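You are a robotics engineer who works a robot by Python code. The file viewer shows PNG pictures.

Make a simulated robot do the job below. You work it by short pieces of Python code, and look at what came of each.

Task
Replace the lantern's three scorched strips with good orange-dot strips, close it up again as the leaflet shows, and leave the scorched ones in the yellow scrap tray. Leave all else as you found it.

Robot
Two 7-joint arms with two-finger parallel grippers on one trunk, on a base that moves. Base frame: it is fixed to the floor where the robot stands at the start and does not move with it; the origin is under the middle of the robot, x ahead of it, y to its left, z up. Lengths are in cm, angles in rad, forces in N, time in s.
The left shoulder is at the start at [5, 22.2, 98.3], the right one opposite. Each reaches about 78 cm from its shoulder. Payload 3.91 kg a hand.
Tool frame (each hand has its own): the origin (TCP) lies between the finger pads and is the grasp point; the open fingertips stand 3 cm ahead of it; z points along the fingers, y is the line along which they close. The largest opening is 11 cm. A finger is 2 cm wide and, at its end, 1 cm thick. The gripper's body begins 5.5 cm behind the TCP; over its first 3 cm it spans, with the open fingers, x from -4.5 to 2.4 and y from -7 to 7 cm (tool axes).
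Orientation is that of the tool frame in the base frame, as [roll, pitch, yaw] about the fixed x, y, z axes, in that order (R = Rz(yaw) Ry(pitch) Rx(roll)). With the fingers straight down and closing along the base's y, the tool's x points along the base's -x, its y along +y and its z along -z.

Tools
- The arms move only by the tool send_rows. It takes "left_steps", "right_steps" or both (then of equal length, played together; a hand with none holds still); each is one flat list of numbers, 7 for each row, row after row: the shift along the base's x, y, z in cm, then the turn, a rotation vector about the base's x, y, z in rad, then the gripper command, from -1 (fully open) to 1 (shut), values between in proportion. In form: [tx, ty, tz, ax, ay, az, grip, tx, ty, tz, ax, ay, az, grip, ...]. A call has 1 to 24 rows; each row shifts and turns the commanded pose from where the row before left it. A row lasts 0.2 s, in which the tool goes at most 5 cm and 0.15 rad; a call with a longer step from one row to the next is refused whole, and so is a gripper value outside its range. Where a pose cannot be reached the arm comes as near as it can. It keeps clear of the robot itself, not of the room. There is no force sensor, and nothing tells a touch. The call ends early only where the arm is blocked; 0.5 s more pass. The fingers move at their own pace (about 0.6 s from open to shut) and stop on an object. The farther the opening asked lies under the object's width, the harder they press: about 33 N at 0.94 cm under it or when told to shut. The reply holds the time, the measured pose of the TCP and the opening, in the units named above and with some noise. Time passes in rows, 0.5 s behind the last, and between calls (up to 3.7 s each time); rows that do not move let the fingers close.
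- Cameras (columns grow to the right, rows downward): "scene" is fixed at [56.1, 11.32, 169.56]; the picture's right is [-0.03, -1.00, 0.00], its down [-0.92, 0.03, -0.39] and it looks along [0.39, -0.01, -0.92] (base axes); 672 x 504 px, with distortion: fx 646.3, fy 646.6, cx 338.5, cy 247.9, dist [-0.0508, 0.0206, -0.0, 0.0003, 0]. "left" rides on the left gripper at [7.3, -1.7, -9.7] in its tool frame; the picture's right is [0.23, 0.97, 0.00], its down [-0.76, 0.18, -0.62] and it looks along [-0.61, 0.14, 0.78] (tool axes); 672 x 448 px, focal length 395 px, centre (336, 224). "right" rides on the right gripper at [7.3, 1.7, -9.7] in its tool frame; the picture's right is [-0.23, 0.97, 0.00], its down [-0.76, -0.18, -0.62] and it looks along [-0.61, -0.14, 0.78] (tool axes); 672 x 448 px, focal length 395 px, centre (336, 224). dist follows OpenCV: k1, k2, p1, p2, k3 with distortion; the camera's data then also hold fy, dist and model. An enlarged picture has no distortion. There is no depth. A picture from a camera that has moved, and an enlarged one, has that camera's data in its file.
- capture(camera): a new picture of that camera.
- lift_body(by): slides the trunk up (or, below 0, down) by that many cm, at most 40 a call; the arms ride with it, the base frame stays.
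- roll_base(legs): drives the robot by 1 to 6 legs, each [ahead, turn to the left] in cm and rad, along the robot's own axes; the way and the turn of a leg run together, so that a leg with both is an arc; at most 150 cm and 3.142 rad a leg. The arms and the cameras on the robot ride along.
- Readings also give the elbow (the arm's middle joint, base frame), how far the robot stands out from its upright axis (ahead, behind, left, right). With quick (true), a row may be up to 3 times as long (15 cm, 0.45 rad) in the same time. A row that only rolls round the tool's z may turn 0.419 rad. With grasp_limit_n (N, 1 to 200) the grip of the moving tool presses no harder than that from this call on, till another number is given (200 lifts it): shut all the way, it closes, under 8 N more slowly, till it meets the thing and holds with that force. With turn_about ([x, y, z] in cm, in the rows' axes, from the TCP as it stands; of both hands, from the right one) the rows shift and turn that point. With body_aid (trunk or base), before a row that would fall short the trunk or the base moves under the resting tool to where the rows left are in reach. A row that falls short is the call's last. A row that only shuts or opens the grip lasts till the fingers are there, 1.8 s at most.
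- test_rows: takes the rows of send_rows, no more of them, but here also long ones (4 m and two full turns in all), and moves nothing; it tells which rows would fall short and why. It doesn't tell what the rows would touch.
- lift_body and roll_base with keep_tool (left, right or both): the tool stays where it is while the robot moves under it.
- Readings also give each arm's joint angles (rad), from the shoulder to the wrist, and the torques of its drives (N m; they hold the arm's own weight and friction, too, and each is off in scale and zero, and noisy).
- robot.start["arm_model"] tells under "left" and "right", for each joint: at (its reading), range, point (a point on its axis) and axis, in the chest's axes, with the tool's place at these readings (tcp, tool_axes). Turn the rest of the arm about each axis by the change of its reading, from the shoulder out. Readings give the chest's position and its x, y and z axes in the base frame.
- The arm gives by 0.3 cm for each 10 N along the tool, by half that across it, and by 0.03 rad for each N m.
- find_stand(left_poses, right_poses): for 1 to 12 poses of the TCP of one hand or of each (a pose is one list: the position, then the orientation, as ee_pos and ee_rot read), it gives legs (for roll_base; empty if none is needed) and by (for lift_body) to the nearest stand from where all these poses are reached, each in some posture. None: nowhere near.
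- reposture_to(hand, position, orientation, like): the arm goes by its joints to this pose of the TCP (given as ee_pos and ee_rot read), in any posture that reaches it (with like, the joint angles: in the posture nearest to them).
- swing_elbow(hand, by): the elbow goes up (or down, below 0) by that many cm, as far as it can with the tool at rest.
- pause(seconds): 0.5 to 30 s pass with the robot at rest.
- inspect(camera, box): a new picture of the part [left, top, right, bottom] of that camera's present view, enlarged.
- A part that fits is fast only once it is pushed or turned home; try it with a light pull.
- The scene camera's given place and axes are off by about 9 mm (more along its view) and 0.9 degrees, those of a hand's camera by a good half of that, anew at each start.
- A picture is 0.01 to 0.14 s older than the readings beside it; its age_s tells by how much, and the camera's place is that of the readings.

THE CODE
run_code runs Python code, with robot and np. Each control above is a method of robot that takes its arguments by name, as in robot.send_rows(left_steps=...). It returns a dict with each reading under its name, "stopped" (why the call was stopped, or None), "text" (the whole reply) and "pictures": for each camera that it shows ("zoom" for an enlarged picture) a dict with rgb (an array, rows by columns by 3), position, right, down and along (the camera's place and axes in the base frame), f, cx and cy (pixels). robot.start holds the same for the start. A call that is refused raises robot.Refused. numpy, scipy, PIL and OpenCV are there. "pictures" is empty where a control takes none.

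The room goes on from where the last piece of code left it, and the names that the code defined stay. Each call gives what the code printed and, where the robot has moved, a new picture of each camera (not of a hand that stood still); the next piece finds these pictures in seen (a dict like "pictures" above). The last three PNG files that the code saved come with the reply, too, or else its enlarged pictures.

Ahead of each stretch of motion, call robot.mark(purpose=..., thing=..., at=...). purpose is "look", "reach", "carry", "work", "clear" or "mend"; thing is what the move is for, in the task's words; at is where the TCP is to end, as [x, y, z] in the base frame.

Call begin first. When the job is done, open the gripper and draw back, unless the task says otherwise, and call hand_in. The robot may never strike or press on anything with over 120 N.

Request:
begin()

```text
The code runs in /workdir/runs/start0.
time: 0.0
left_ee_pos: [45.59, 14.2, 84.56]
left_ee_rot: [-3.14, -0.001, -3.141]
left_grip_width: 11.0
left_joint angles: [1.281, 0.531, -0.998, 1.696, 1.353, -2.011, 1.044]
left_joint torques: [14.24, 0.86, 5.2, 1.85, -0.15, -0.02, 0.0]
left_elbow: [30.73, 35.85, 91.59]
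right_ee_pos: [35.56, -19.11, 83.44]
right_ee_rot: [-3.141, -0.002, 3.142]
right_grip_width: 10.99
right_joint angles: [1.131, 0.826, -0.902, 2.166, -1.639, 2.007, -1.915]
right_joint torques: [8.12, 2.65, 3.74, 1.14, -0.03, 0.09, 0.01]
right_elbow: [24.7, -42.91, 90.38]
trunk travel left (down, up): [-22.5, 25.7]
robot x, y, heading: [0.14, 0.19, 0.003]
stands out: [50.3, 29.3, 43.1, 50.1]
chest position: [0.0, -0.06, 98.3]
chest axes: [[1.0, 0.0, 0.0], [0.0, 1.0, 0.0], [0.0, 0.0, 1.0]]
at 0 s; pictures: scene, right, left
```

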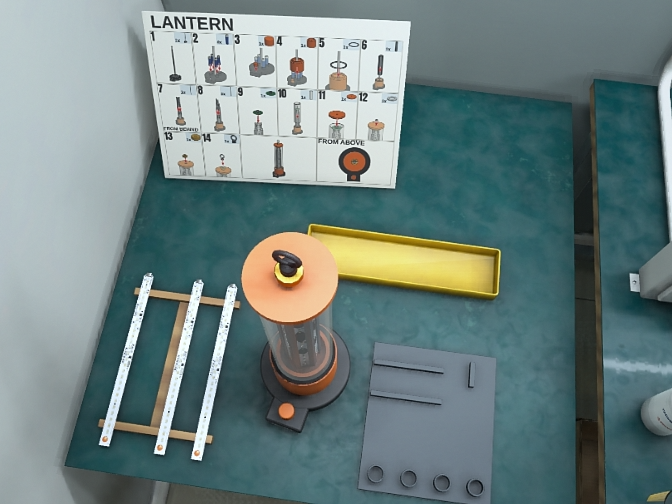

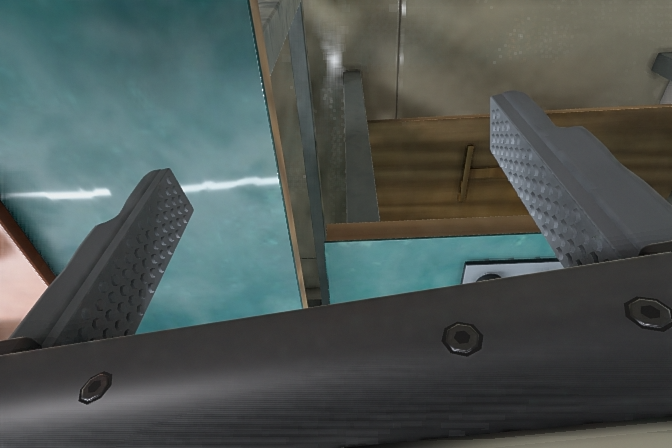

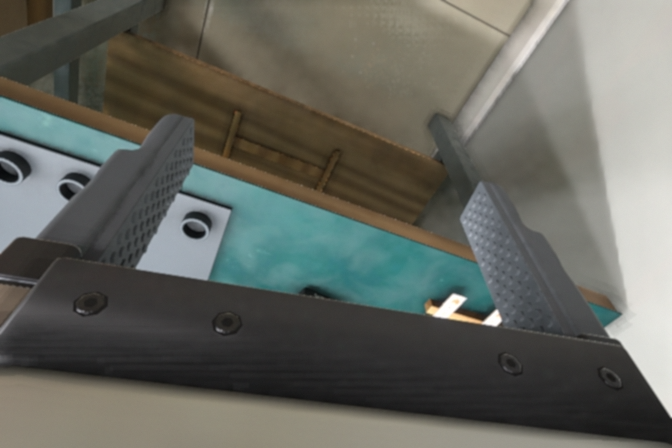

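```python
from PIL import Image
import json
print({k:(v if k!='pictures' else None) for k,v in robot.start.items() if k not in('text',)})
def save(p,name):
    Image.fromarray(np.asarray(p['rgb']).astype('uint8')).save(name)
for i,b in enumerate([[140,5,280,110],[270,10,420,115],[140,75,300,190]]):
    r=robot.inspect(camera='scene',box=b)
    save(r['pictures']['zoom'],f'z{i}.png')
print({k:v for k,v in r['pictures']['zoom'].items() if k!='rgb'})
```

```text
{'stopped': None, 'time': 0.0, 'left_ee_pos': [45.59, 14.2, 84.56], 'left_ee_rot': [-3.14, -0.001, -3.141], 'left_grip_width': 11.0, 'left_joint angles': [1.281, 0.531, -0.998, 1.696, 1.353, -2.011, 1.044], 'left_joint torques': [14.24, 0.86, 5.2, 1.85, -0.15, -0.02, 0.0], 'left_elbow': [30.73, 35.85, 91.59], 'right_ee_pos': [35.56, -19.11, 83.44], 'right_ee_rot': [-3.141, -0.002, 3.142], 'right_grip_width': 10.99, 'right_joint angles': [1.131, 0.826, -0.902, 2.166, -1.639, 2.007, -1.915], 'right_joint torques': [8.12, 2.65, 3.74, 1.14, -0.03, 0.09, 0.01], 'right_elbow': [24.7, -42.91, 90.38], 'trunk travel left (down, up)': [-22.5, 25.7], 'robot x, y, heading': [0.14, 0.19, 0.003], 'stands out': [50.3, 29.3, 43.1, 50.1], 'chest position': [0.0, -0.06, 98.3], 'chest axes': [[1.0, 0.0, 0.0], [0.0, 1.0, 0.0], [0.0, 0.0, 1.0]], 'pictures': None, 'arm_model': {'left': {'at': [1.2802, 0.5311, -0.9978, 1.69594, 1.35315, -2.0101, 1.04353], 'range': [[-1.15192, 2.96706], [-0.40143, 2.56563], [-2.56563, 2.56563], [0.03491, 2.51327], [-2.86234, 2.86234], [-2.00713, 2.00713], [-3.00197, 3.00197]], 'point': [[5.0, 15.78, 0.0], [5.0, 22.22, 0.0], [12.38, 26.75, -2.21], [30.71, 35.85, -6.56], [36.69, 29.46, -3.03], [45.61, 14.15, 5.3], [45.61, 14.15, -0.2]], 'axis': [[0.0, -1.0, 0.0], [0.2864, 0.0, 0.9581], [-0.8261, -0.5065, 0.247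], [0.0223, -0.4674, -0.8838], [-0.4556, 0.7821, -0.4252], [-0.8641, -0.5034, 0.0], [0.0001, -0.0001, 1.0]], 'slides': [False, False, False, False, False, False, False], 'tcp': [45.61, 14.15, -13.7], 'tool_axes': [[-1.0, -0.0002, 0.0001], [-0.0002, 1.0, 0.0001], [-0.0001, 0.0001, -1.0]]}, 'right': {'at': [1.13132, 0.82519, -0.90216, 2.16613, -1.63939, 2.008, -1.91532], 'range': [[-1.15192, 2.96706], [-0.40143, 2.56563], [-2.56563, 2.56563], [0.03491, 2.51327], [-2.86234, 2.86234], [-2.00713, 2.00713], [-3.00197, 3.00197]], 'point': [[5.0, -15.78, 0.0], [5.0, -22.22, 0.0], [10.48, -28.78, -2.58], [24.84, -43.02, -7.96], [29.56, -35.78, -4.18], [35.55, -19.08, 4.11], [35.55, -19.08, -1.39]], 'axis': [[0.0, -1.0, 0.0], [-0.4255, 0.0, -0.905], [0.614, -0.7346, -0.2887], [-0.0783, -0.4206, 0.9039], [0.3059, 0.8528, 0.4233], [-0.9412, 0.3378, -0.0002], [0.0001, -0.0001, -1.0]], 'slides': [False, False, False, False, False, False, False], 'tcp': [35.55, -19.08, -14.89], 'tool_axes': [[-1.0, -0.0001, -0.0001], [-0.0001, 1.0, -0.0001], [0.0001, -0.0001, -1.0]]}}}
{'position': array([ 56.1 ,  11.32, 169.56]), 'right': array([-0.0329, -0.9995,  0.    ]), 'down': array([-0.9202,  0.0303, -0.3904]), 'along': array([ 0.3902, -0.0129, -0.9207]), 'f': 2686.6, 'cx': 832.0, 'cy': 735.3, 'age_s': 0.097}
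at 0 s; pictures: z0.png, z1.png, z2.png
```

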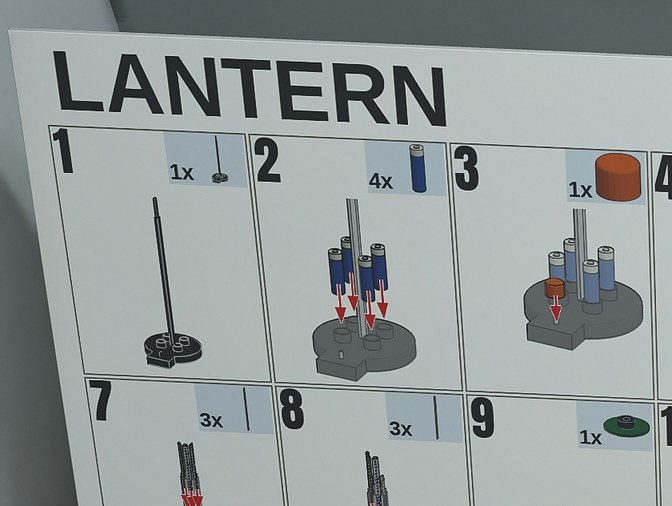

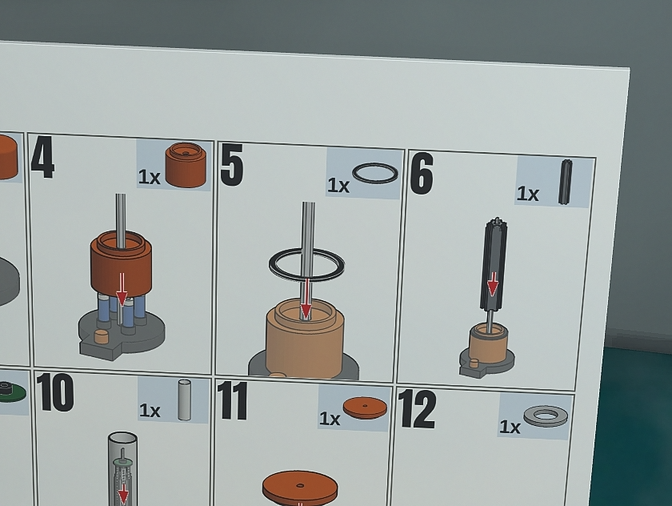

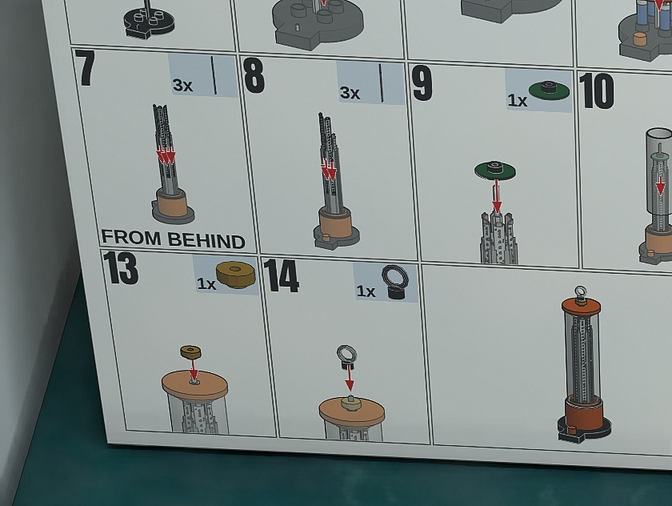

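```python
def zoom(cam,b,name):
    r=robot.inspect(camera=cam,box=b)
    p=r['pictures']['zoom']
    save(p,name)
    return p
zoom('scene',[152,80,242,140],'z0.png')
zoom('scene',[232,83,322,143],'z1.png')
zoom('scene',[310,85,400,185],'z2.png');
```

```text
at 0 s; pictures: z0.png, z1.png, z2.png
```

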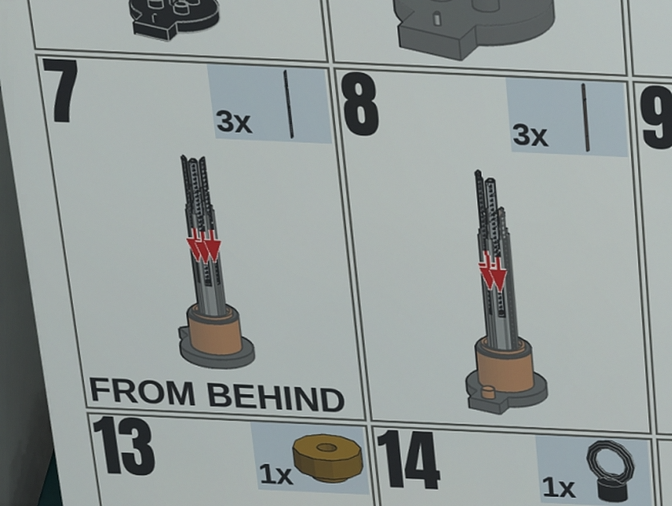

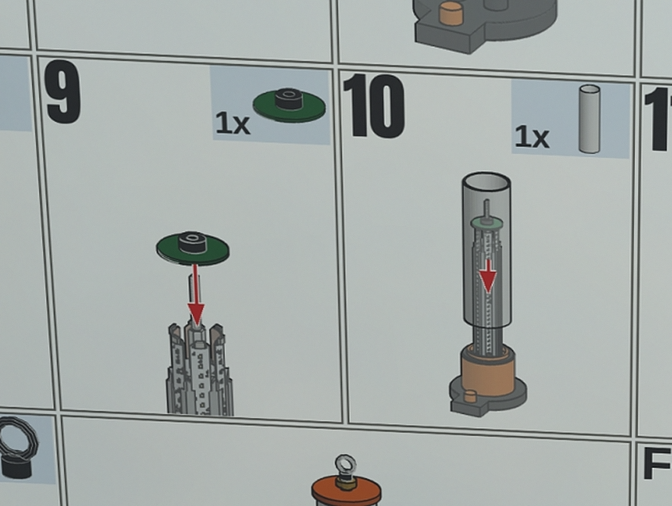

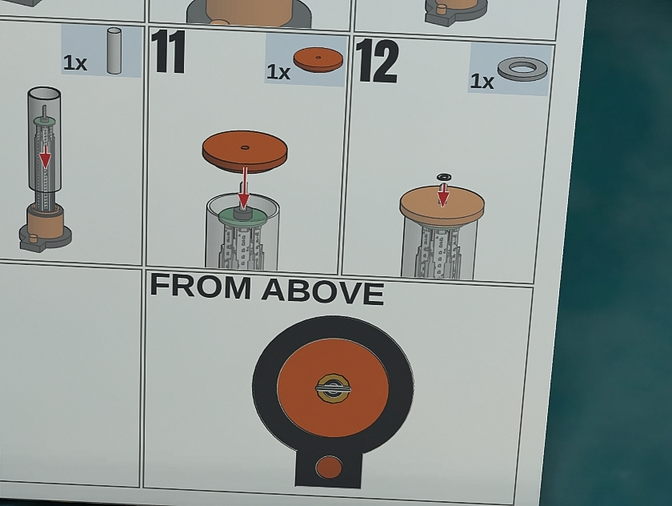

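```python
zoom('scene',[155,128,245,188],'z0.png')
zoom('scene',[225,225,365,330],'z1.png')
zoom('scene',[235,310,375,440],'z2.png');
```

```text
at 0 s; pictures: z0.png, z1.png, z2.png
```

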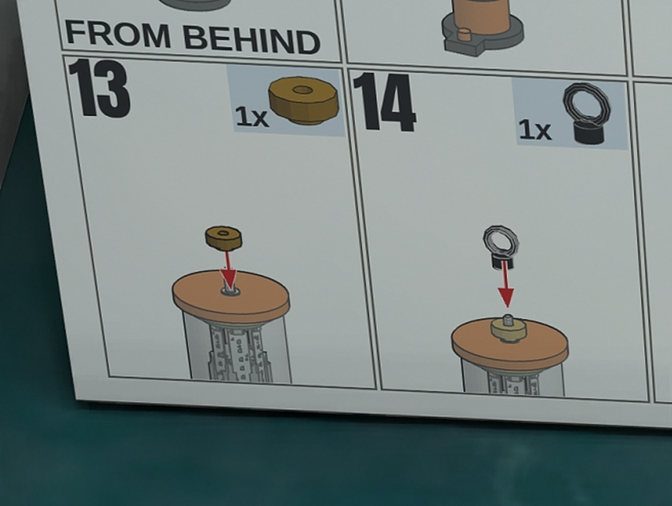

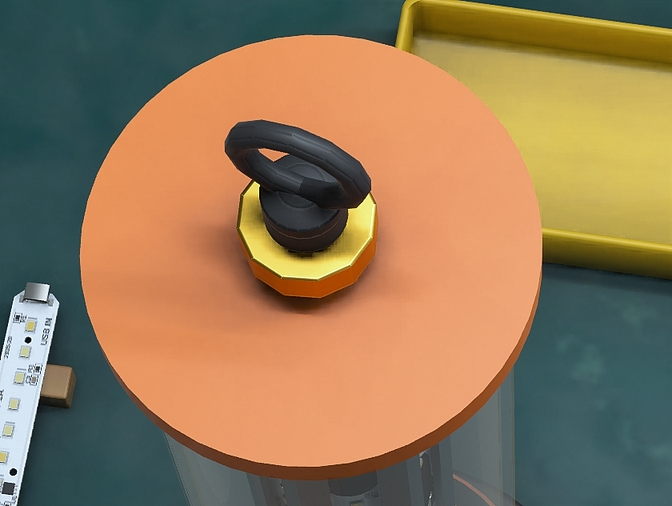

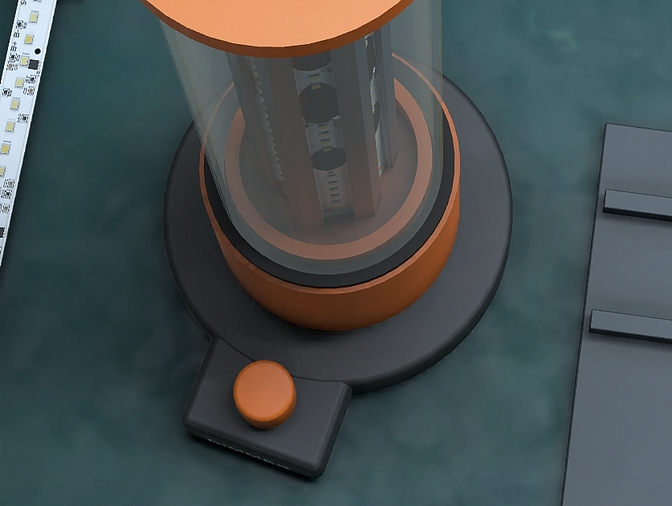

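```python
zoom('scene',[110,260,260,370],'z0.png')
zoom('scene',[85,360,235,470],'z1.png')
zoom('scene',[330,330,520,504],'z2.png');
```

```text
at 0 s; pictures: z0.png, z1.png, z2.png
```

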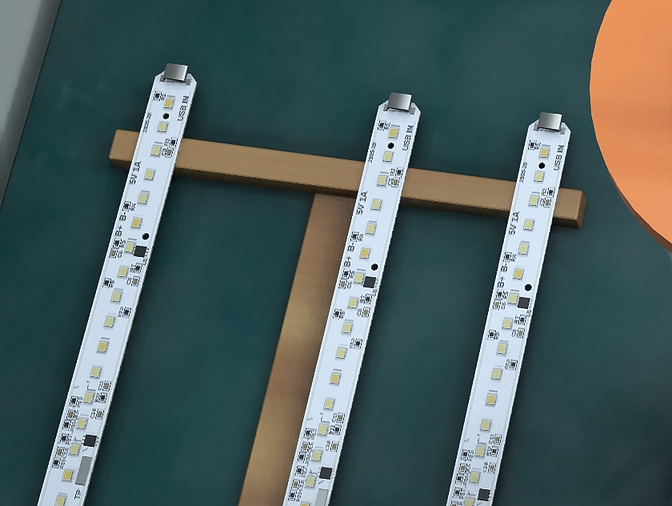

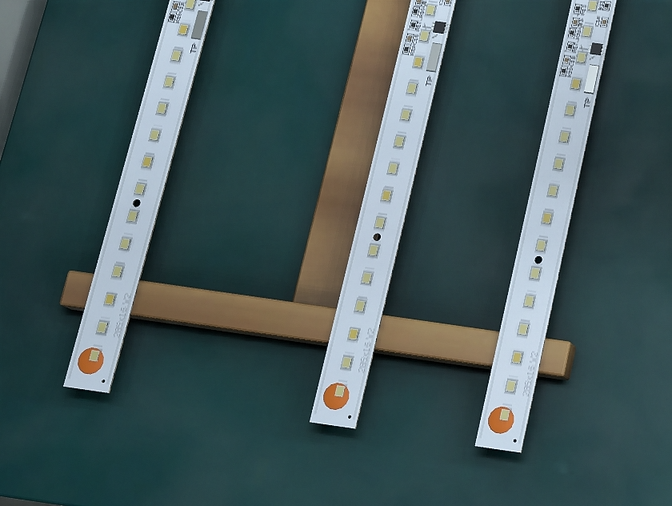

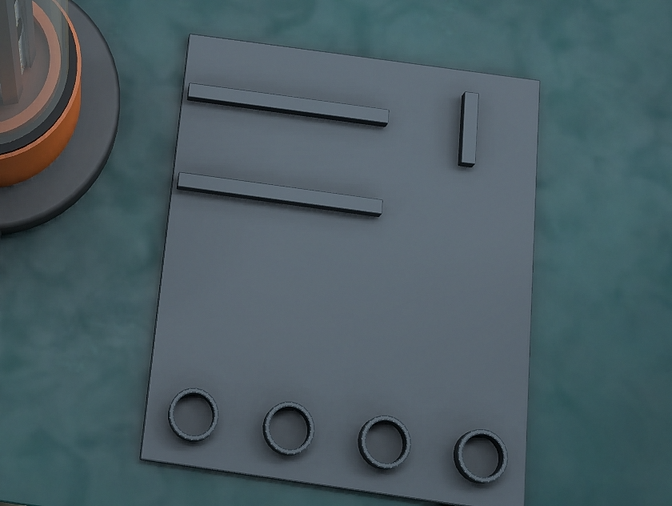

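```python
import cv2
from scipy.spatial.transform import Rotation as Rot
P0=robot.start['pictures']
print({k:v for k,v in P0['scene'].items() if k!='rgb'})
print({k:v for k,v in P0['left'].items() if k!='rgb'})
print({k:v for k,v in P0['right'].items() if k!='rgb'})
def ray(p,u,v):
    f=p['f']; fy=p.get('fy',f)
    if p.get('dist') is not None:
        K=np.array([[f,0,p['cx']],[0,fy,p['cy']],[0,0,1.]])
        x,y=cv2.undistortPoints(np.array([[[u,v]]],float),K,np.array(p['dist'],float))[0,0]
    else:
        x,y=(u-p['cx'])/f,(v-p['cy'])/fy
    d=np.array(p['right'])*x+np.array(p['down'])*y+np.array(p['along'])
    return np.array(p['position'],float),d/np.linalg.norm(d)
def atz(p,u,v,z):
    o,d=ray(p,u,v); return o+d*(z-o[2])/d[2]
def proj(p,X):
    X=np.array(X,float)-np.array(p['position'])
    x,y,z=X@np.array(p['right']),X@np.array(p['down']),X@np.array(p['along'])
    x/=z;y/=z
    if p.get('dist') is not None:
        k1,k2,p1,p2,k3=p['dist'];r2=x*x+y*y;s=1+k1*r2+k2*r2*r2+k3*r2**3
        x,y=x*s+2*p1*x*y+p2*(r2+2*x*x),y*s+p1*(r2+2*y*y)+2*p2*x*y
    return np.array([p['cx']+p['f']*x,p['cy']+p.get('fy',p['f'])*y])
def tri(obs):
    A=np.zeros((3,3));b=np.zeros(3);rs=[]
    for p,u,v in obs:
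        o,d=ray(p,u,v);M=np.eye(3)-np.outer(d,d);A+=M;b+=M@o;rs.append((o,d))
    X=np.linalg.solve(A,b)
    return X,[round(float(np.linalg.norm(np.cross(X-o,d))),2) for o,d in rs]
S=P0['scene']
for z in (70,72,74,76,78,80):
    a=atz(S,149.3,274,z);b=atz(S,104,446,z);print(z,a.round(1),b.round(1),np.linalg.norm(a-b))
# mat rings
for (u,v),(ul,vl) in [((375.5,473.5),(196,225)),((408.5,478),(75,187)),((441.5,483),(8,165))]:
    print(tri([(S,u,v),(P0['left'],ul,vl)]))
zoom('scene',[250,235,330,295],'z0.png')
zoom('scene',[265,315,345,385],'z1.png')
zoom('scene',[245,135,315,190],'z2.png');
```

```text
{'position': array([ 56.1 ,  11.32, 169.56]), 'right': array([-0.0329, -0.9995,  0.    ]), 'down': array([-0.9202,  0.0303, -0.3904]), 'along': array([ 0.3902, -0.0129, -0.9207]), 'f': 646.3, 'cx': 338.5, 'cy': 247.9, 'fy': 646.6, 'dist': array([-0.0508,  0.0206, -0.    ,  0.0003,  0.    ]), 'model': 'radial', 'age_s': 0.097}
{'position': array([38.4 , 12.49, 94.33]), 'right': array([-2.264e-01,  9.740e-01, -6.000e-04]), 'down': array([0.7619, 0.1774, 0.6229]), 'along': array([ 0.6068,  0.1405, -0.7823]), 'f': 395.0, 'cx': 336.0, 'cy': 224.0, 'age_s': 0.054}
{'position': array([ 28.41, -17.42,  93.34]), 'right': array([ 0.2261,  0.9741, -0.0013]), 'down': array([ 0.7618, -0.1761,  0.6233]), 'along': array([ 0.607 , -0.1419, -0.782 ]), 'f': 395.0, 'cx': 336.0, 'cy': 224.0, 'age_s': 0.034}
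70 [94.6 41.3 70. ] [67.3 46.  70. ] 27.737530124759132
72 [93.9 40.7 72. ] [67.1 45.3 72. ] 27.18032783217657
74 [93.1 40.1 74. ] [66.9 44.6 74. ] 26.623125539594025
76 [92.3 39.5 76. ] [66.6 43.9 76. ] 26.065923247011476
78 [91.5 38.9 78. ] [66.4 43.2 78. ] 25.508720954428945
80 [90.8 38.3 80. ] [66.2 42.5 80. ] 24.951518661846382
(array([62.40196654,  5.45522012, 67.1573949 ]), [0.08, 0.08])
(array([60.20492286, -1.1389541 , 69.04721894]), [2.33, 2.33])
(array([59.18966974, -5.63526287, 69.27016125]), [2.17, 2.17])
at 0 s; pictures: z0.png, z1.png, z2.png
```

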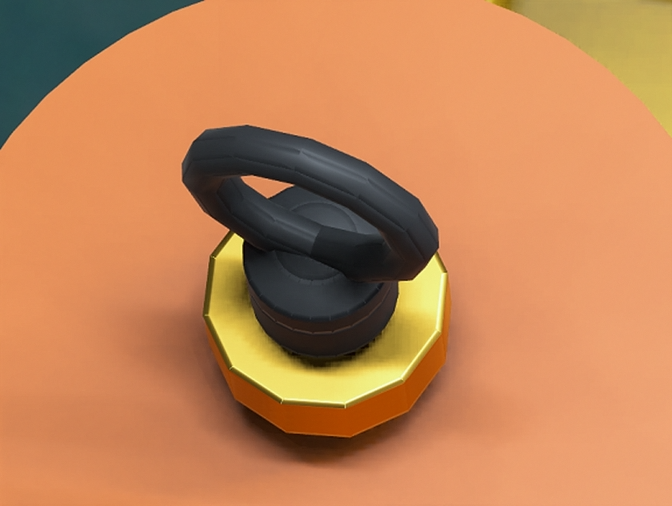

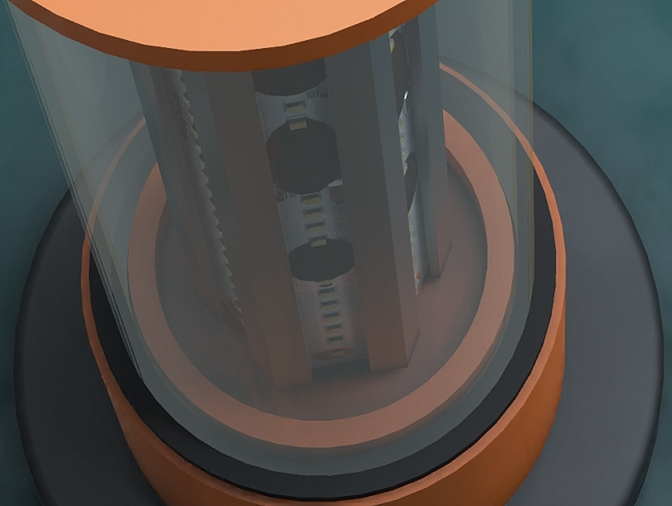

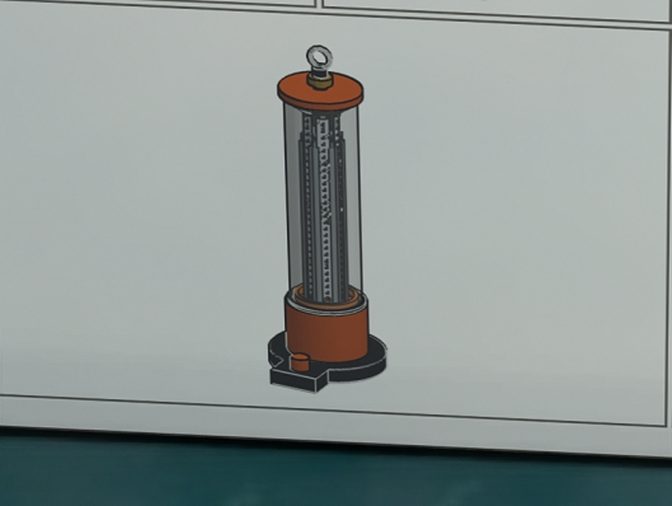

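```python
for (u,v),(ul,vl) in [((375.5,473.5),(196,225)),((441.5,483),(75,187)),((475,487),(8,165))]:
    print(tri([(S,u,v),(P0['left'],ul,vl)]))
pl=zoom('left',[150,180,270,270],'z0.png')
pr=zoom('right',[440,230,580,320],'z1.png')
ps=zoom('scene',[345,440,505,504],'z2.png');
```

```text
(array([62.40196654,  5.45522012, 67.1573949 ]), [0.08, 0.08])
(array([60.68542564, -4.35992371, 67.01889936]), [0.05, 0.05])
(array([59.92743031, -9.40504434, 66.70699022]), [0.05, 0.05])
at 0 s; pictures: z0.png, z1.png, z2.png
```

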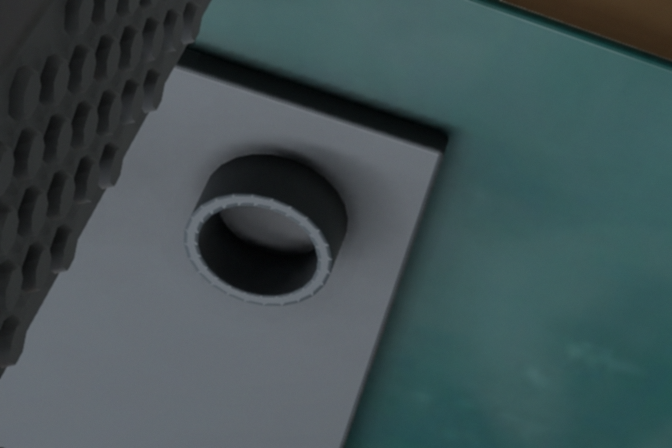

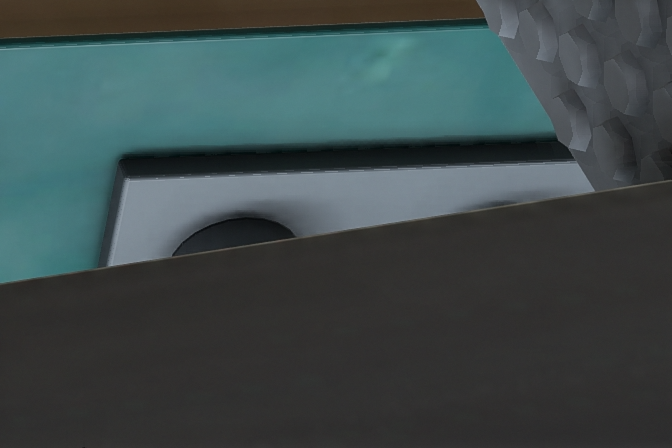

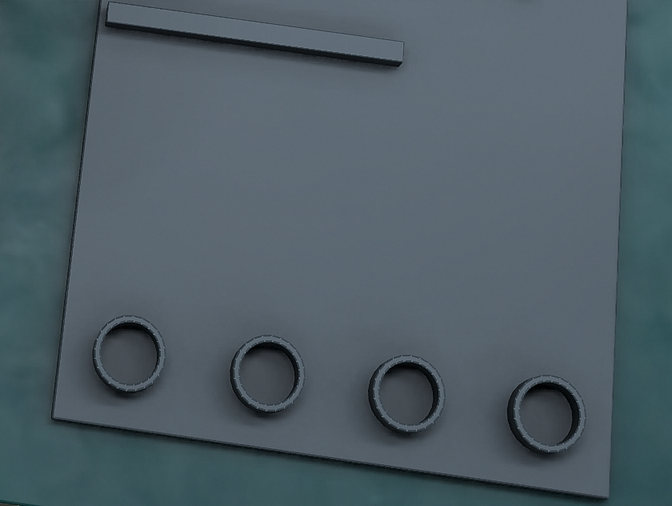

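```python
from scipy.optimize import least_squares
from PIL import ImageDraw
def circfit(p,pts,z):
    W=np.array([atz(p,u,v,z)[:2] for u,v in pts])
    r=least_squares(lambda q:np.linalg.norm(W-q[:2],axis=1)-q[2],[*W.mean(0),3])
    return r.x.round(2),np.abs(r.fun).max().round(2)
pb=zoom('scene',[235,310,375,440],'z2.png')
pt=zoom('scene',[225,225,365,330],'z1.png')
print(pb['rgb'].shape,pt['rgb'].shape)
for z in (66,67,68):
    print('base',z,circfit(pb,[(164,210),(180,140),(175,275),(205,328),(400,378),(470,325),(508,240),(506,170),(470,100)],z))
for z in (72,73,74,75,76):
    print('housing top',z,circfit(pb,[(200,160),(212,220),(260,274),(330,293),(400,274),(445,220),(459,160),(445,100)],z))
for z in (100,103,106,109,112):
    print('lid',z,circfit(pt,[(81,260),(115,145),(200,62),(315,35),(440,72),(520,160),(542,255),(505,370),(420,440),(310,466),(190,437),(110,360)],z))
```

```text
(506, 672, 3) (506, 672, 3)
base 66 (array([79.69, 15.92,  7.29]), np.float64(0.11))
base 67 (array([79.46, 15.87,  7.22]), np.float64(0.11))
base 68 (array([79.23, 15.83,  7.15]), np.float64(0.11))
housing top 72 (array([80.26, 15.92,  5.17]), np.float64(0.08))
housing top 73 (array([80.01, 15.88,  5.12]), np.float64(0.08))
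housing top 74 (array([79.76, 15.83,  5.07]), np.float64(0.08))
housing top 75 (array([79.52, 15.78,  5.01]), np.float64(0.08))
housing top 76 (array([79.27, 15.74,  4.96]), np.float64(0.08))
lid 100 (array([82.26, 16.05,  5.52]), np.float64(0.09))
lid 103 (array([81.13, 15.85,  5.28]), np.float64(0.09))
lid 106 (array([80.  , 15.64,  5.04]), np.float64(0.08))
lid 109 (array([78.87, 15.44,  4.8 ]), np.float64(0.08))
lid 112 (array([77.74, 15.23,  4.56]), np.float64(0.08))
at 0 s; pictures: z2.png, z1.png
```

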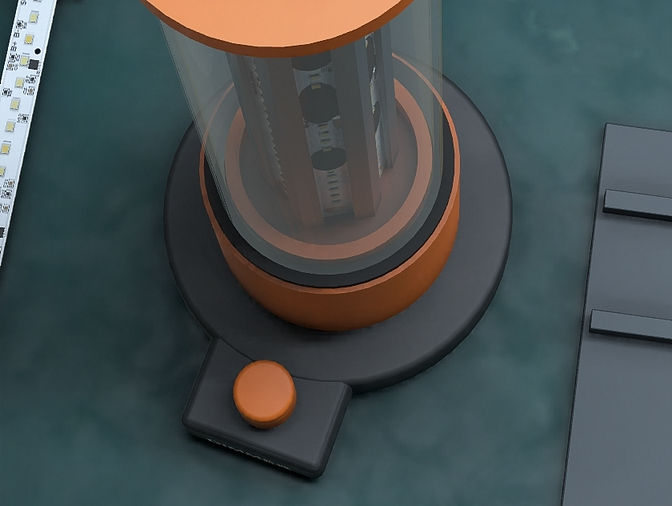

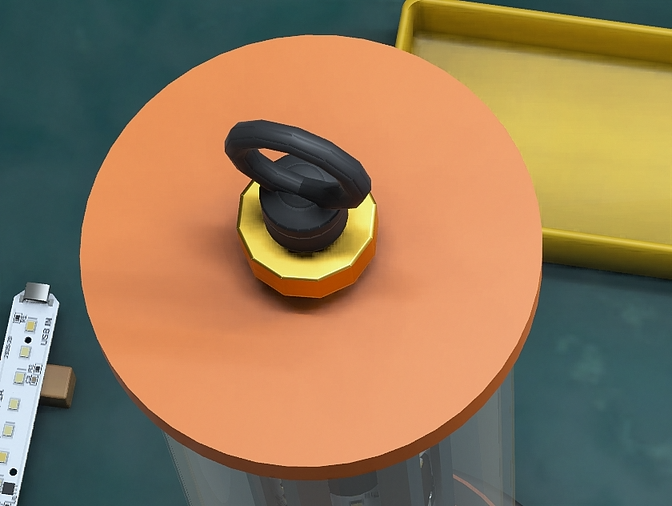

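```python
L0,R0=P0['left'],P0['right']
zt=65.2
for n,(u,v) in dict(tab_fl=(65,466),tab_front=(330,498),tab_bl=(170,150),tab_br=(573,103),tab_r=(576,490),tray1=(308,224),tray2=(501,250),tray3=(498,297),mat1=(375,342),mat2=(496,358),mat3=(358,488),leaf1=(165,180),leaf2=(396,190),t2a=(594,80),t2b=(606,500),button=(286,411)).items():
    print(n,atz(S,u,v,zt).round(1))
print('left cam')
for n,(u,v) in dict(edge1=(0,97),edge2=(400,240),corner=(620,312)).items():
    print(n,atz(L0,u,v,zt).round(1))
for n,(u,v) in dict(wall1=(560,0),wall2=(455,135),leg=(440,118)).items():
    print(n,atz(L0,u,v,0).round(1))
print('right cam')
for n,(u,v) in dict(e1=(248,0),e2=(303,310),t1=(327,241),t2=(540,233)).items():
    print(n,atz(R0,u,v,zt).round(1),atz(R0,u,v,70).round(1))
for n,(u,v) in dict(leg=(352,72),leg2=(660,58)).items():
    print(n,atz(R0,u,v,0).round(1))
zoom('right',[200,0,500,200],'z0.png')
zoom('left',[380,0,672,200],'z1.png')
zoom('scene',[500,0,672,504],'z2.png');
```

```text
tab_fl [65.  53.5 65.2]
tab_front [59.2 12.5 65.2]
tab_bl [121.4  40.9  65.2]
tab_br [129.6 -37.   65.2]
tab_r [ 58.9 -25.1  65.2]
tray1 [105.1  15.1  65.2]
tray2 [ 99.  -18.7  65.2]
tray3 [ 90.4 -17.   65.2]
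mat1 [83.2  4.4 65.2]
mat2 [ 79.9 -15.3  65.2]
mat3 [60.5  8.2 65.2]
leaf1 [115.   41.4  65.2]
leaf2 [111.4  -1.   65.2]
t2a [135.  -42.2  65.2]
t2b [ 57.3 -29.5  65.2]
button [72.5 19.1 65.2]
left cam
edge1 [54.8 -9.6 65.2]
edge2 [61.5 24.2 65.2]
corner [66.2 52.3 65.2]
wall1 [42.2 61.7  0. ]
wall2 [75.9 52.8  0. ]
leg [72.4 47.2  0. ]
right cam
e1 [ 31.5 -23.8  65.2] [ 31.  -22.7  70. ]
e2 [ 61.2 -28.8  65.2] [ 55.6 -26.9  70. ]
t1 [ 52.1 -23.8  65.2] [ 48.  -22.7  70. ]
t2 [55.5 -4.3 65.2] [50.9 -6.6 70. ]
leg [ 57.9 -20.6   0. ]
leg2 [70.6 47.9  0. ]
at 0 s; pictures: z0.png, z1.png, z2.png
```

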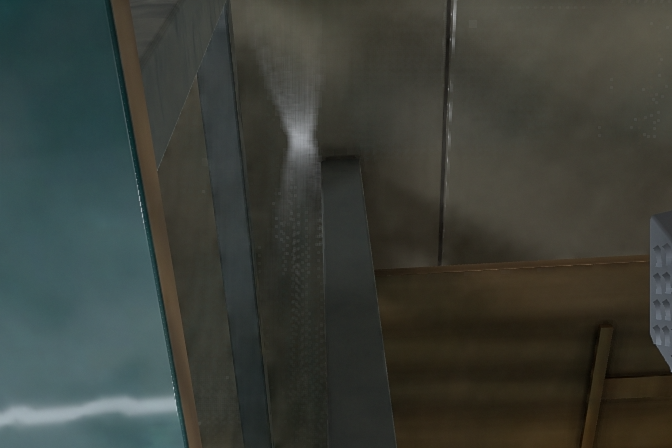

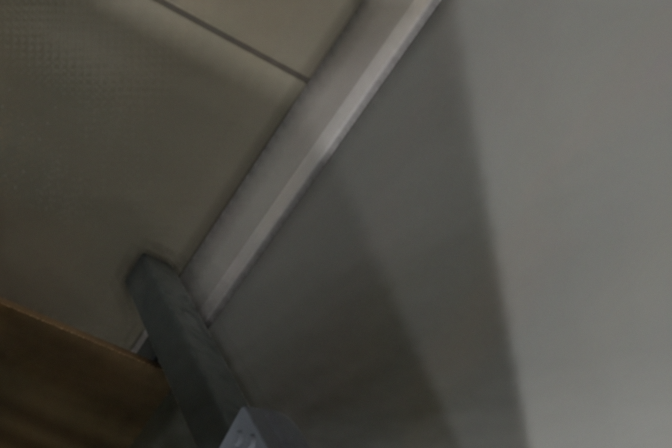

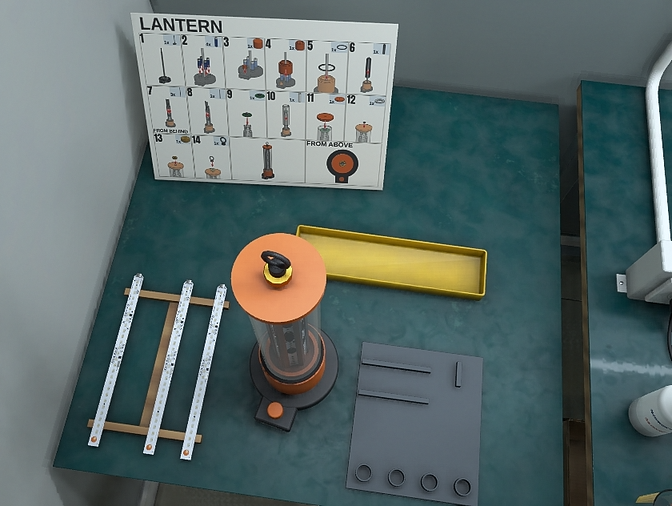

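```python
def enh(p,name,lo=1,hi=99.5):
    a=p['rgb'].astype(float);l,h=np.percentile(a,lo),np.percentile(a,hi)
    Image.fromarray((np.clip((a-l)/(h-l),0,1)**0.8*255).astype('uint8')).save(name)
p=robot.inspect(camera='scene',box=[272,322,336,372])['pictures']['zoom'];enh(p,'z0.png')
p=robot.inspect(camera='scene',box=[190,95,250,135])['pictures']['zoom'];enh(p,'z1.png')
p=robot.inspect(camera='scene',box=[232,103,282,138])['pictures']['zoom'];enh(p,'z2.png')
for z in (0,10,20,30):
    print(z,atz(R0,296,20,z).round(1),atz(R0,318,280,z).round(1), atz(R0,372,121,z).round(1),atz(L0,110,35,z).round(1),atz(L0,445,165,z).round(1))
```

```text
0 [ 44.5 -30.1   0. ] [123.2 -45.9  -0. ] [ 70.8 -18.1   0. ] [ 70.9 -31.3   0. ] [84.8 53.7  0. ]
10 [ 42.8 -28.7  10. ] [113.1 -42.8  10. ] [ 66.3 -18.1  10. ] [ 67.4 -26.7  10. ] [79.9 49.4 10. ]
20 [ 41.1 -27.4  20. ] [102.9 -39.8  20. ] [ 61.7 -18.   20. ] [ 64. -22.  20.] [75. 45. 20.]
30 [ 39.4 -26.   30. ] [ 92.8 -36.7  30. ] [ 57.2 -17.9  30. ] [ 60.5 -17.4  30. ] [70.  40.6 30. ]
at 0 s; pictures: z0.png, z1.png, z2.png
```

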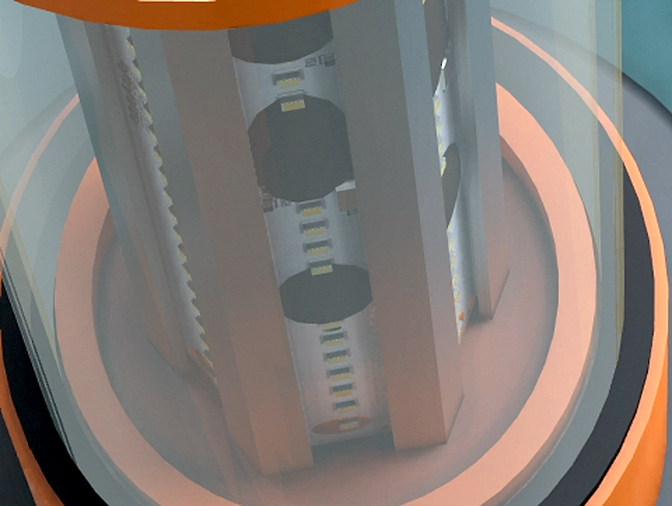

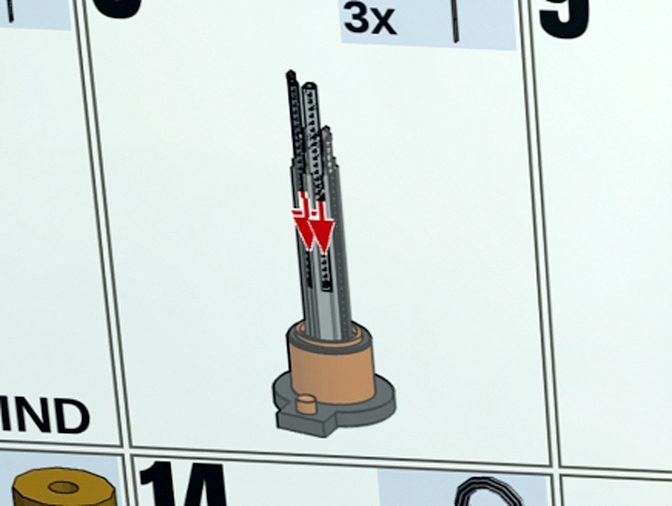

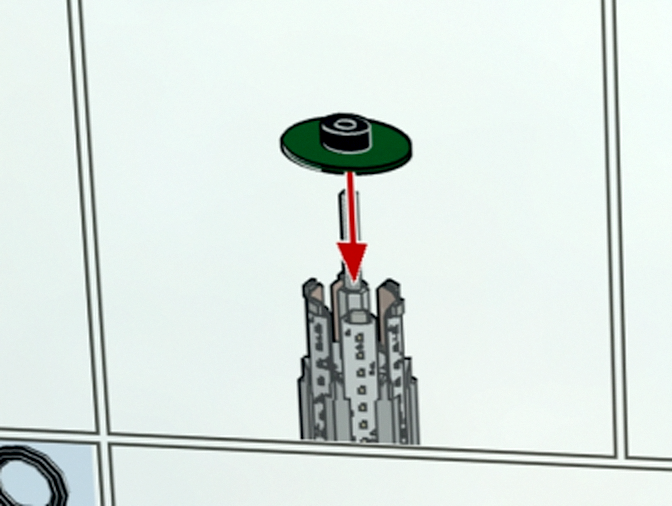

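```python
AM=robot.start['arm_model']
def fk(side,q):
    m=AM[side];R=np.eye(3);t=np.zeros(3);pts=[]
    for i in range(7):
        a=np.array(m['axis'][i]);a=a/np.linalg.norm(a);p=np.array(m['point'][i])
        pts.append(R@p+t)
        Ri=Rot.from_rotvec(a*(q[i]-m['at'][i])).as_matrix()
        t=R@(p-Ri@p)+t;R=R@Ri
    return R@np.array(m['tcp'])+t,R@np.array(m['tool_axes']).T,np.array(pts)
def Rz(a): return Rot.from_euler('z',a).as_matrix()
def chest(st): # st=(x,y,heading,z)
    return np.array([st[0],st[1],st[3]]),Rz(st[2])
def ik(side,pos,R,st,q0=None,n=30,seed=0):
    c,C=chest(st);p=C.T@(np.array(pos)-c);Rc=C.T@R
    rg=np.array(AM[side]['range']);rng=np.random.default_rng(seed);out=[]
    for k in range(n):
        s=np.clip(q0,rg[:,0]+1e-3,rg[:,1]-1e-3) if (q0 is not None and k==0) else rng.uniform(rg[:,0],rg[:,1])
        def f(q):
            a,b,_=fk(side,q);return np.r_[(a-p)/10,Rot.from_matrix(b@Rc.T).as_rotvec()]
        r=least_squares(f,s,bounds=(rg[:,0],rg[:,1]),max_nfev=60)
        if np.abs(r.fun).max()<2e-3:
            out.append((r.x,np.minimum(r.x-rg[:,0],rg[:,1]-r.x).min(),C@fk(side,r.x)[2][3]+c))
    return out
def Rdown(yaw): # fingers down, tool x (camera side) toward heading yaw
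    x=np.array([np.cos(yaw),np.sin(yaw),0]);z=np.array([0,0,-1.]);return np.c_[x,np.cross(z,x),z]
def Rside(yaw,pitch=0,up=True): # fingers toward yaw, pitched down by pitch; camera up or down
    z=np.array([np.cos(yaw)*np.cos(pitch),np.sin(yaw)*np.cos(pitch),-np.sin(pitch)])
    x=np.array([np.cos(yaw)*np.sin(pitch),np.sin(yaw)*np.sin(pitch),np.cos(pitch)])*(1 if up else -1)
    return np.c_[x,np.cross(z,x),z]
def eul(R): return Rot.from_matrix(R).as_euler('xyz').tolist()
D=np.radians
def best(side,pos,R,st,n=10):
    o=ik(side,pos,R,st,n=n)
    if not o: return None
    o.sort(key=lambda a:-a[1]);return o[0][0].round(2).tolist(),round(o[0][1],2),o[0][2].round(0).tolist()
import time;t=time.time()
for zc in (113,122):
    st=(27,11,D(8),zc)
    print('trunk',zc)
    print(' R eye',best('right',[79.6,15.8,113],Rdown(D(160)),st))
    print(' R eye up',best('right',[79.6,15.8,120],Rdown(D(160)),st))
    print(' R mat',best('right',[68,-5,69],Rdown(D(160)),st))
    print(' L housing',best('left',[79,16,73],Rside(D(-10),D(8)),st))
    print(' L tube',best('left',[79,16,85],Rside(D(-20),0),st))
    print(' R 247 hi',best('right',[78.5,13,130],Rside(D(67),0),st))
    print(' R 307 lo',best('right',[81.5,13,102],Rside(D(127),0),st))
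    print(' R 307 hi',best('right',[81.5,13,130],Rside(D(127),0),st))
print(time.time()-t)
```

```text
trunk 113
 R eye ([2.17, -0.01, -2.09, 0.85, 2.34, -1.63, 1.21], np.float64(0.37), [60.0, -5.0, 129.0])
 R eye up ([2.05, -0.11, -1.49, 0.48, -1.36, 2.0, -1.99], np.float64(0.01), [60.0, -1.0, 127.0])
 R mat ([1.18, 0.79, -1.91, 1.7, -1.98, 1.02, -1.57], np.float64(0.66), [58.0, -27.0, 104.0])
 L housing ([0.53, 0.18, -1.33, 1.17, 1.97, 0.75, 1.97], np.float64(0.58), [43.0, 39.0, 88.0])
 L tube ([0.5, 0.34, -1.12, 1.57, -1.07, -0.53, -1.46], np.float64(0.74), [42.0, 44.0, 88.0])
 R 247 hi ([1.69, 0.8, -1.15, 1.77, -1.38, 0.47, 0.01], np.float64(0.75), [59.0, -27.0, 117.0])
 R 307 lo None
 R 307 hi None
trunk 122
 R eye ([1.95, 0.11, -1.9, 1.06, -1.11, 1.53, -1.78], np.float64(0.48), [63.0, -8.0, 132.0])
 R eye up ([2.08, 0.04, -1.95, 0.91, -0.96, 1.64, -1.87], np.float64(0.37), [61.0, -6.0, 136.0])
 R mat ([0.8, 0.66, -1.61, 1.38, -2.14, 0.99, -1.74], np.float64(0.72), [55.0, -24.0, 105.0])
 L housing ([0.53, -0.1, -1.43, 0.46, -1.61, -0.78, -0.53], np.float64(0.3), [45.0, 31.0, 97.0])
 L tube ([0.38, 0.2, -1.04, 1.22, -1.77, -0.46, -0.87], np.float64(0.6), [40.0, 40.0, 95.0])
 R 247 hi ([0.92, 0.35, -0.31, 1.9, -1.9, 1.02, -0.16], np.float64(0.62), [60.0, -17.0, 106.0])
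 R 307 lo None
 R 307 hi None
11.171581268310547
at 0 s; pictures: none, as the robot has not moved
```

```python
last={}
def upd(r):
    global last
    last=r
    if r.get('stopped'): print('STOPPED',r['stopped'])
    return r
def pose(side,r=None):
    r=r or last
    return np.array(r[side+'_ee_pos']),Rot.from_euler('xyz',r[side+'_ee_rot']).as_matrix()
def show(r=None,sides=('left','right')):
    r=r or last
    for s in sides:
        print(s,r[s+'_ee_pos'],np.degrees(r[s+'_ee_rot']).round(1),'w',r[s+'_grip_width'],'q',r[s+'_joint angles'],'elb',r[s+'_elbow'],'tq',r[s+'_joint torques'])
    print('t',r['time'],'base',r['robot x, y, heading'],'chest',r['chest position'],'out',r['stands out'])
robot.mark(purpose='reach',thing='lantern ring',at=[46,-12,121])
upd(robot.lift_body(by=19))
st0=(0,0,0,last['chest position'][2])
o=ik('right',[46,-12,121],Rdown(D(59)),st0,q0=np.array(last['right_joint angles']),n=12)
for a in o: print(a[0].round(2),round(a[1],2),a[2].round(0))
show()
```

```text
[ 2.01  0.45 -1.46  1.36 -1.23  1.94 -0.03] 0.07 [ 30. -33. 129.]
[ 2.64  0.15 -2.56  1.36 -0.39  1.43 -0.51] 0.0 [ 21. -26. 142.]
[ 1.99  0.45 -1.42  1.36 -1.25  1.96 -0.03] 0.05 [ 30. -33. 129.]
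[ 1.95  0.44 -1.36  1.36 -1.29  1.99 -0.01] 0.02 [ 31. -33. 128.]
left [45.66, 14.25, 103.58] [-1.799e+02 -1.000e-01 -1.800e+02] w 11.0 q [1.283, 0.531, -0.997, 1.696, 1.354, -2.012, 1.045] elb [31.06, 35.94, 110.49] tq [14.43, 1.33, 5.53, 2.02, -0.04, -0.09, 0.02]
right [35.57, -18.98, 102.43] [-1.8e+02 -1.0e-01  1.8e+02] w 10.99 q [1.136, 0.826, -0.904, 2.166, -1.635, 2.007, -1.915] elb [25.08, -43.15, 109.43] tq [8.76, 2.08, 3.6, 0.32, 0.04, 0.12, -0.01]
t 3.0 base [0.14, 0.19, 0.003] chest [-0.11, -0.03, 117.09] out [50.3, 29.3, 43.1, 50.1]
at 3 s; pictures: scene, right, left
```

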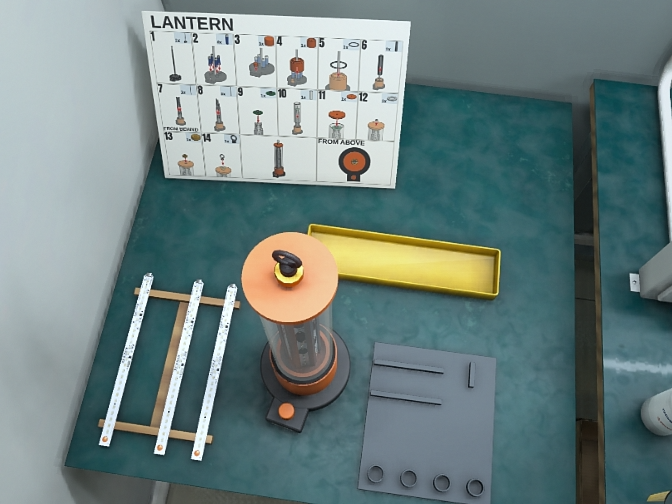

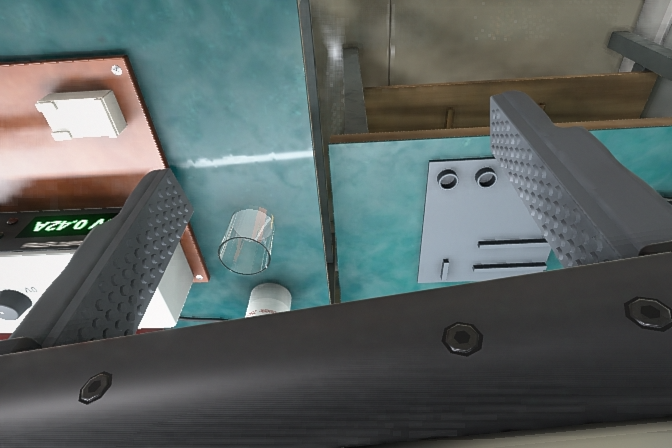

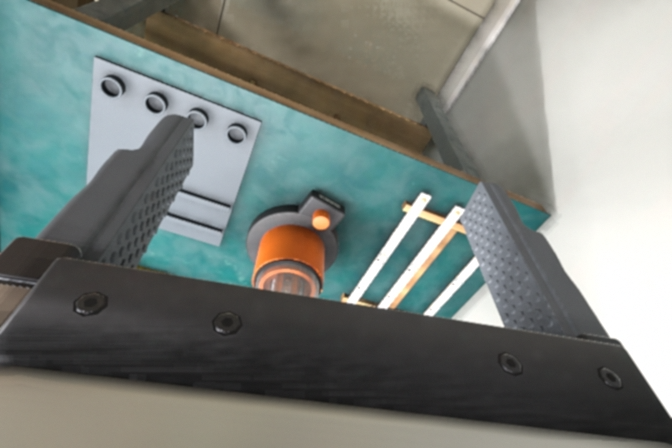

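```python
V={}
def zz(cam,b,key,name=None):
    r=robot.inspect(camera=cam,box=b);p=r['pictures']['zoom'];p['cam']=cam
    if cam!='scene': p['tool']=pose(cam,r) if cam+'_ee_pos' in r else pose(cam)
    V[key]=p
    if name: save(p,name)
    return p
r=robot.inspect(camera='left',box=[80,40,290,180]);print([k for k in r])
zz('left',[80,45,275,175],'L1a','z0.png')
zz('left',[205,175,415,315],'L1b','z1.png')
zz('right',[390,150,600,290],'R1a','z2.png');
V['L1']=dict(seen['left'],cam='left',tool=pose('left'));V['R1']=dict(seen['right'],cam='right',tool=pose('right'))
```

```text
['stopped', 'text', '3.20 times; it has an f, cx and cy of its own', 'pictures']
at 3 s; pictures: z0.png, z1.png, z2.png
```

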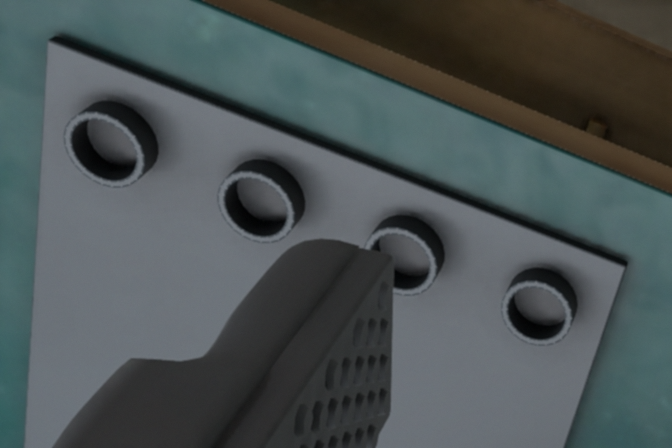

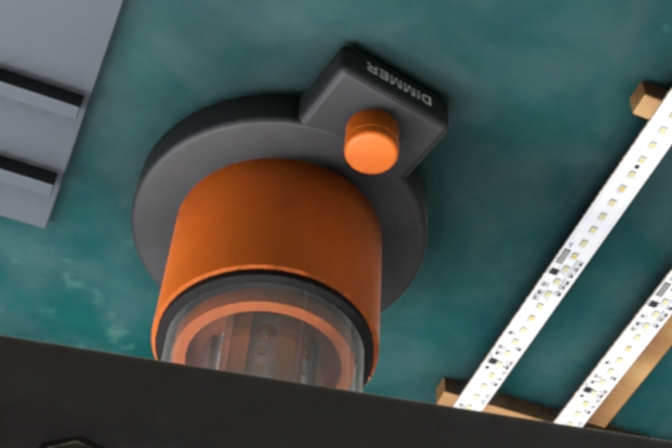

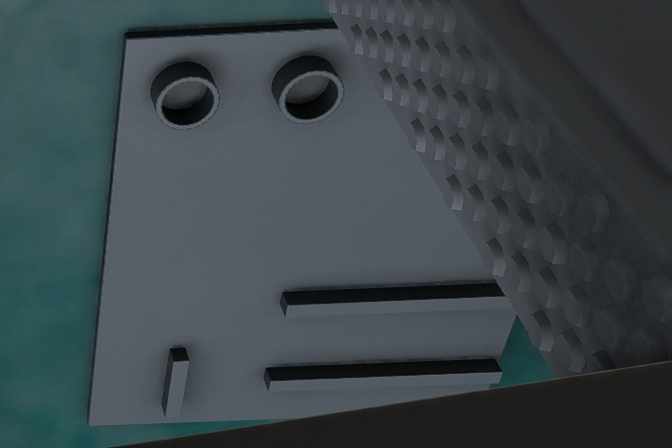

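```python
def rows_between(p0,R0,p1,R1,grip,vmax=4.0,wmax=0.13,n=None,ease=True):
    rv=Rot.from_matrix(R1@R0.T).as_rotvec();d=np.array(p1,float)-p0
    if n is None:
        n=int(max(1,np.ceil(np.linalg.norm(d)/vmax),np.ceil(np.linalg.norm(rv)/wmax)))
    w=np.ones(n)/n
    return [[*(d*k),*(rv*k),grip] for k in w]
def flat(rows): return [float(x) for r in rows for x in r]
p,R=pose('right')
rows=rows_between(p,R,[51,-8,122],Rdown(D(59)),-1)
print(len(rows));print(robot.test_rows(right_steps=flat(rows))['text'])
o=ik('left',[44.3,8.6,112],Rside(D(-53)),st0,n=30)
o.sort(key=lambda a:a[2][1])
for a in o: print(a[0].round(2),round(a[1],2),a[2].round(0))
```

```text
17
every row is in reach
[ 0.36 -0.4   0.28  2.27 -2.24  1.62 -0.75] 0.0 [16. 11. 92.]
[ 0.36 -0.4   0.28  2.27  0.9  -1.62  2.4 ] 0.0 [16. 11. 92.]
[ 0.33  0.53 -0.23  2.27 -2.    0.78 -0.22] 0.24 [15. 37. 93.]
[ 0.35  0.58 -0.26  2.27 -2.    0.73 -0.19] 0.24 [15. 38. 94.]
[-0.98  2.17  0.68  2.27 -1.11 -0.54 -0.39] 0.17 [ 21.  46. 126.]
[ 2.12  1.   -2.41  2.27  2.04  0.51  2.72] 0.16 [ 21.  47. 125.]
[-1.12  2.1   0.85  2.27 -1.07 -0.45 -0.49] 0.03 [ 20.  47. 123.]
[ 0.76  1.05 -0.85  2.27 -2.38  0.25  0.49] 0.24 [ 17.  47. 106.]
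[-1.14  2.09  0.87  2.27 -1.06 -0.43 -0.51] 0.01 [ 20.  47. 123.]
[-1.15  2.08  0.88  2.27  2.09  0.43  2.62] 0.01 [ 20.  47. 123.]
[-1.15  2.08  0.88  2.27 -1.05 -0.43 -0.52] 0.0 [ 20.  47. 122.]
[ 0.92  1.1  -1.04  2.27  0.45 -0.2  -2.29] 0.24 [ 18.  48. 109.]
[ 1.03  1.13 -1.17  2.27  0.18 -0.18 -1.99] 0.24 [ 18.  48. 110.]
[ 1.55  1.15 -1.75  2.27 -0.75 -0.25 -0.94] 0.24 [ 19.  49. 116.]
[ 1.28  1.16 -1.44  2.27  2.79  0.19  1.75] 0.08 [ 18.  49. 113.]
at 3 s; pictures: scene
```

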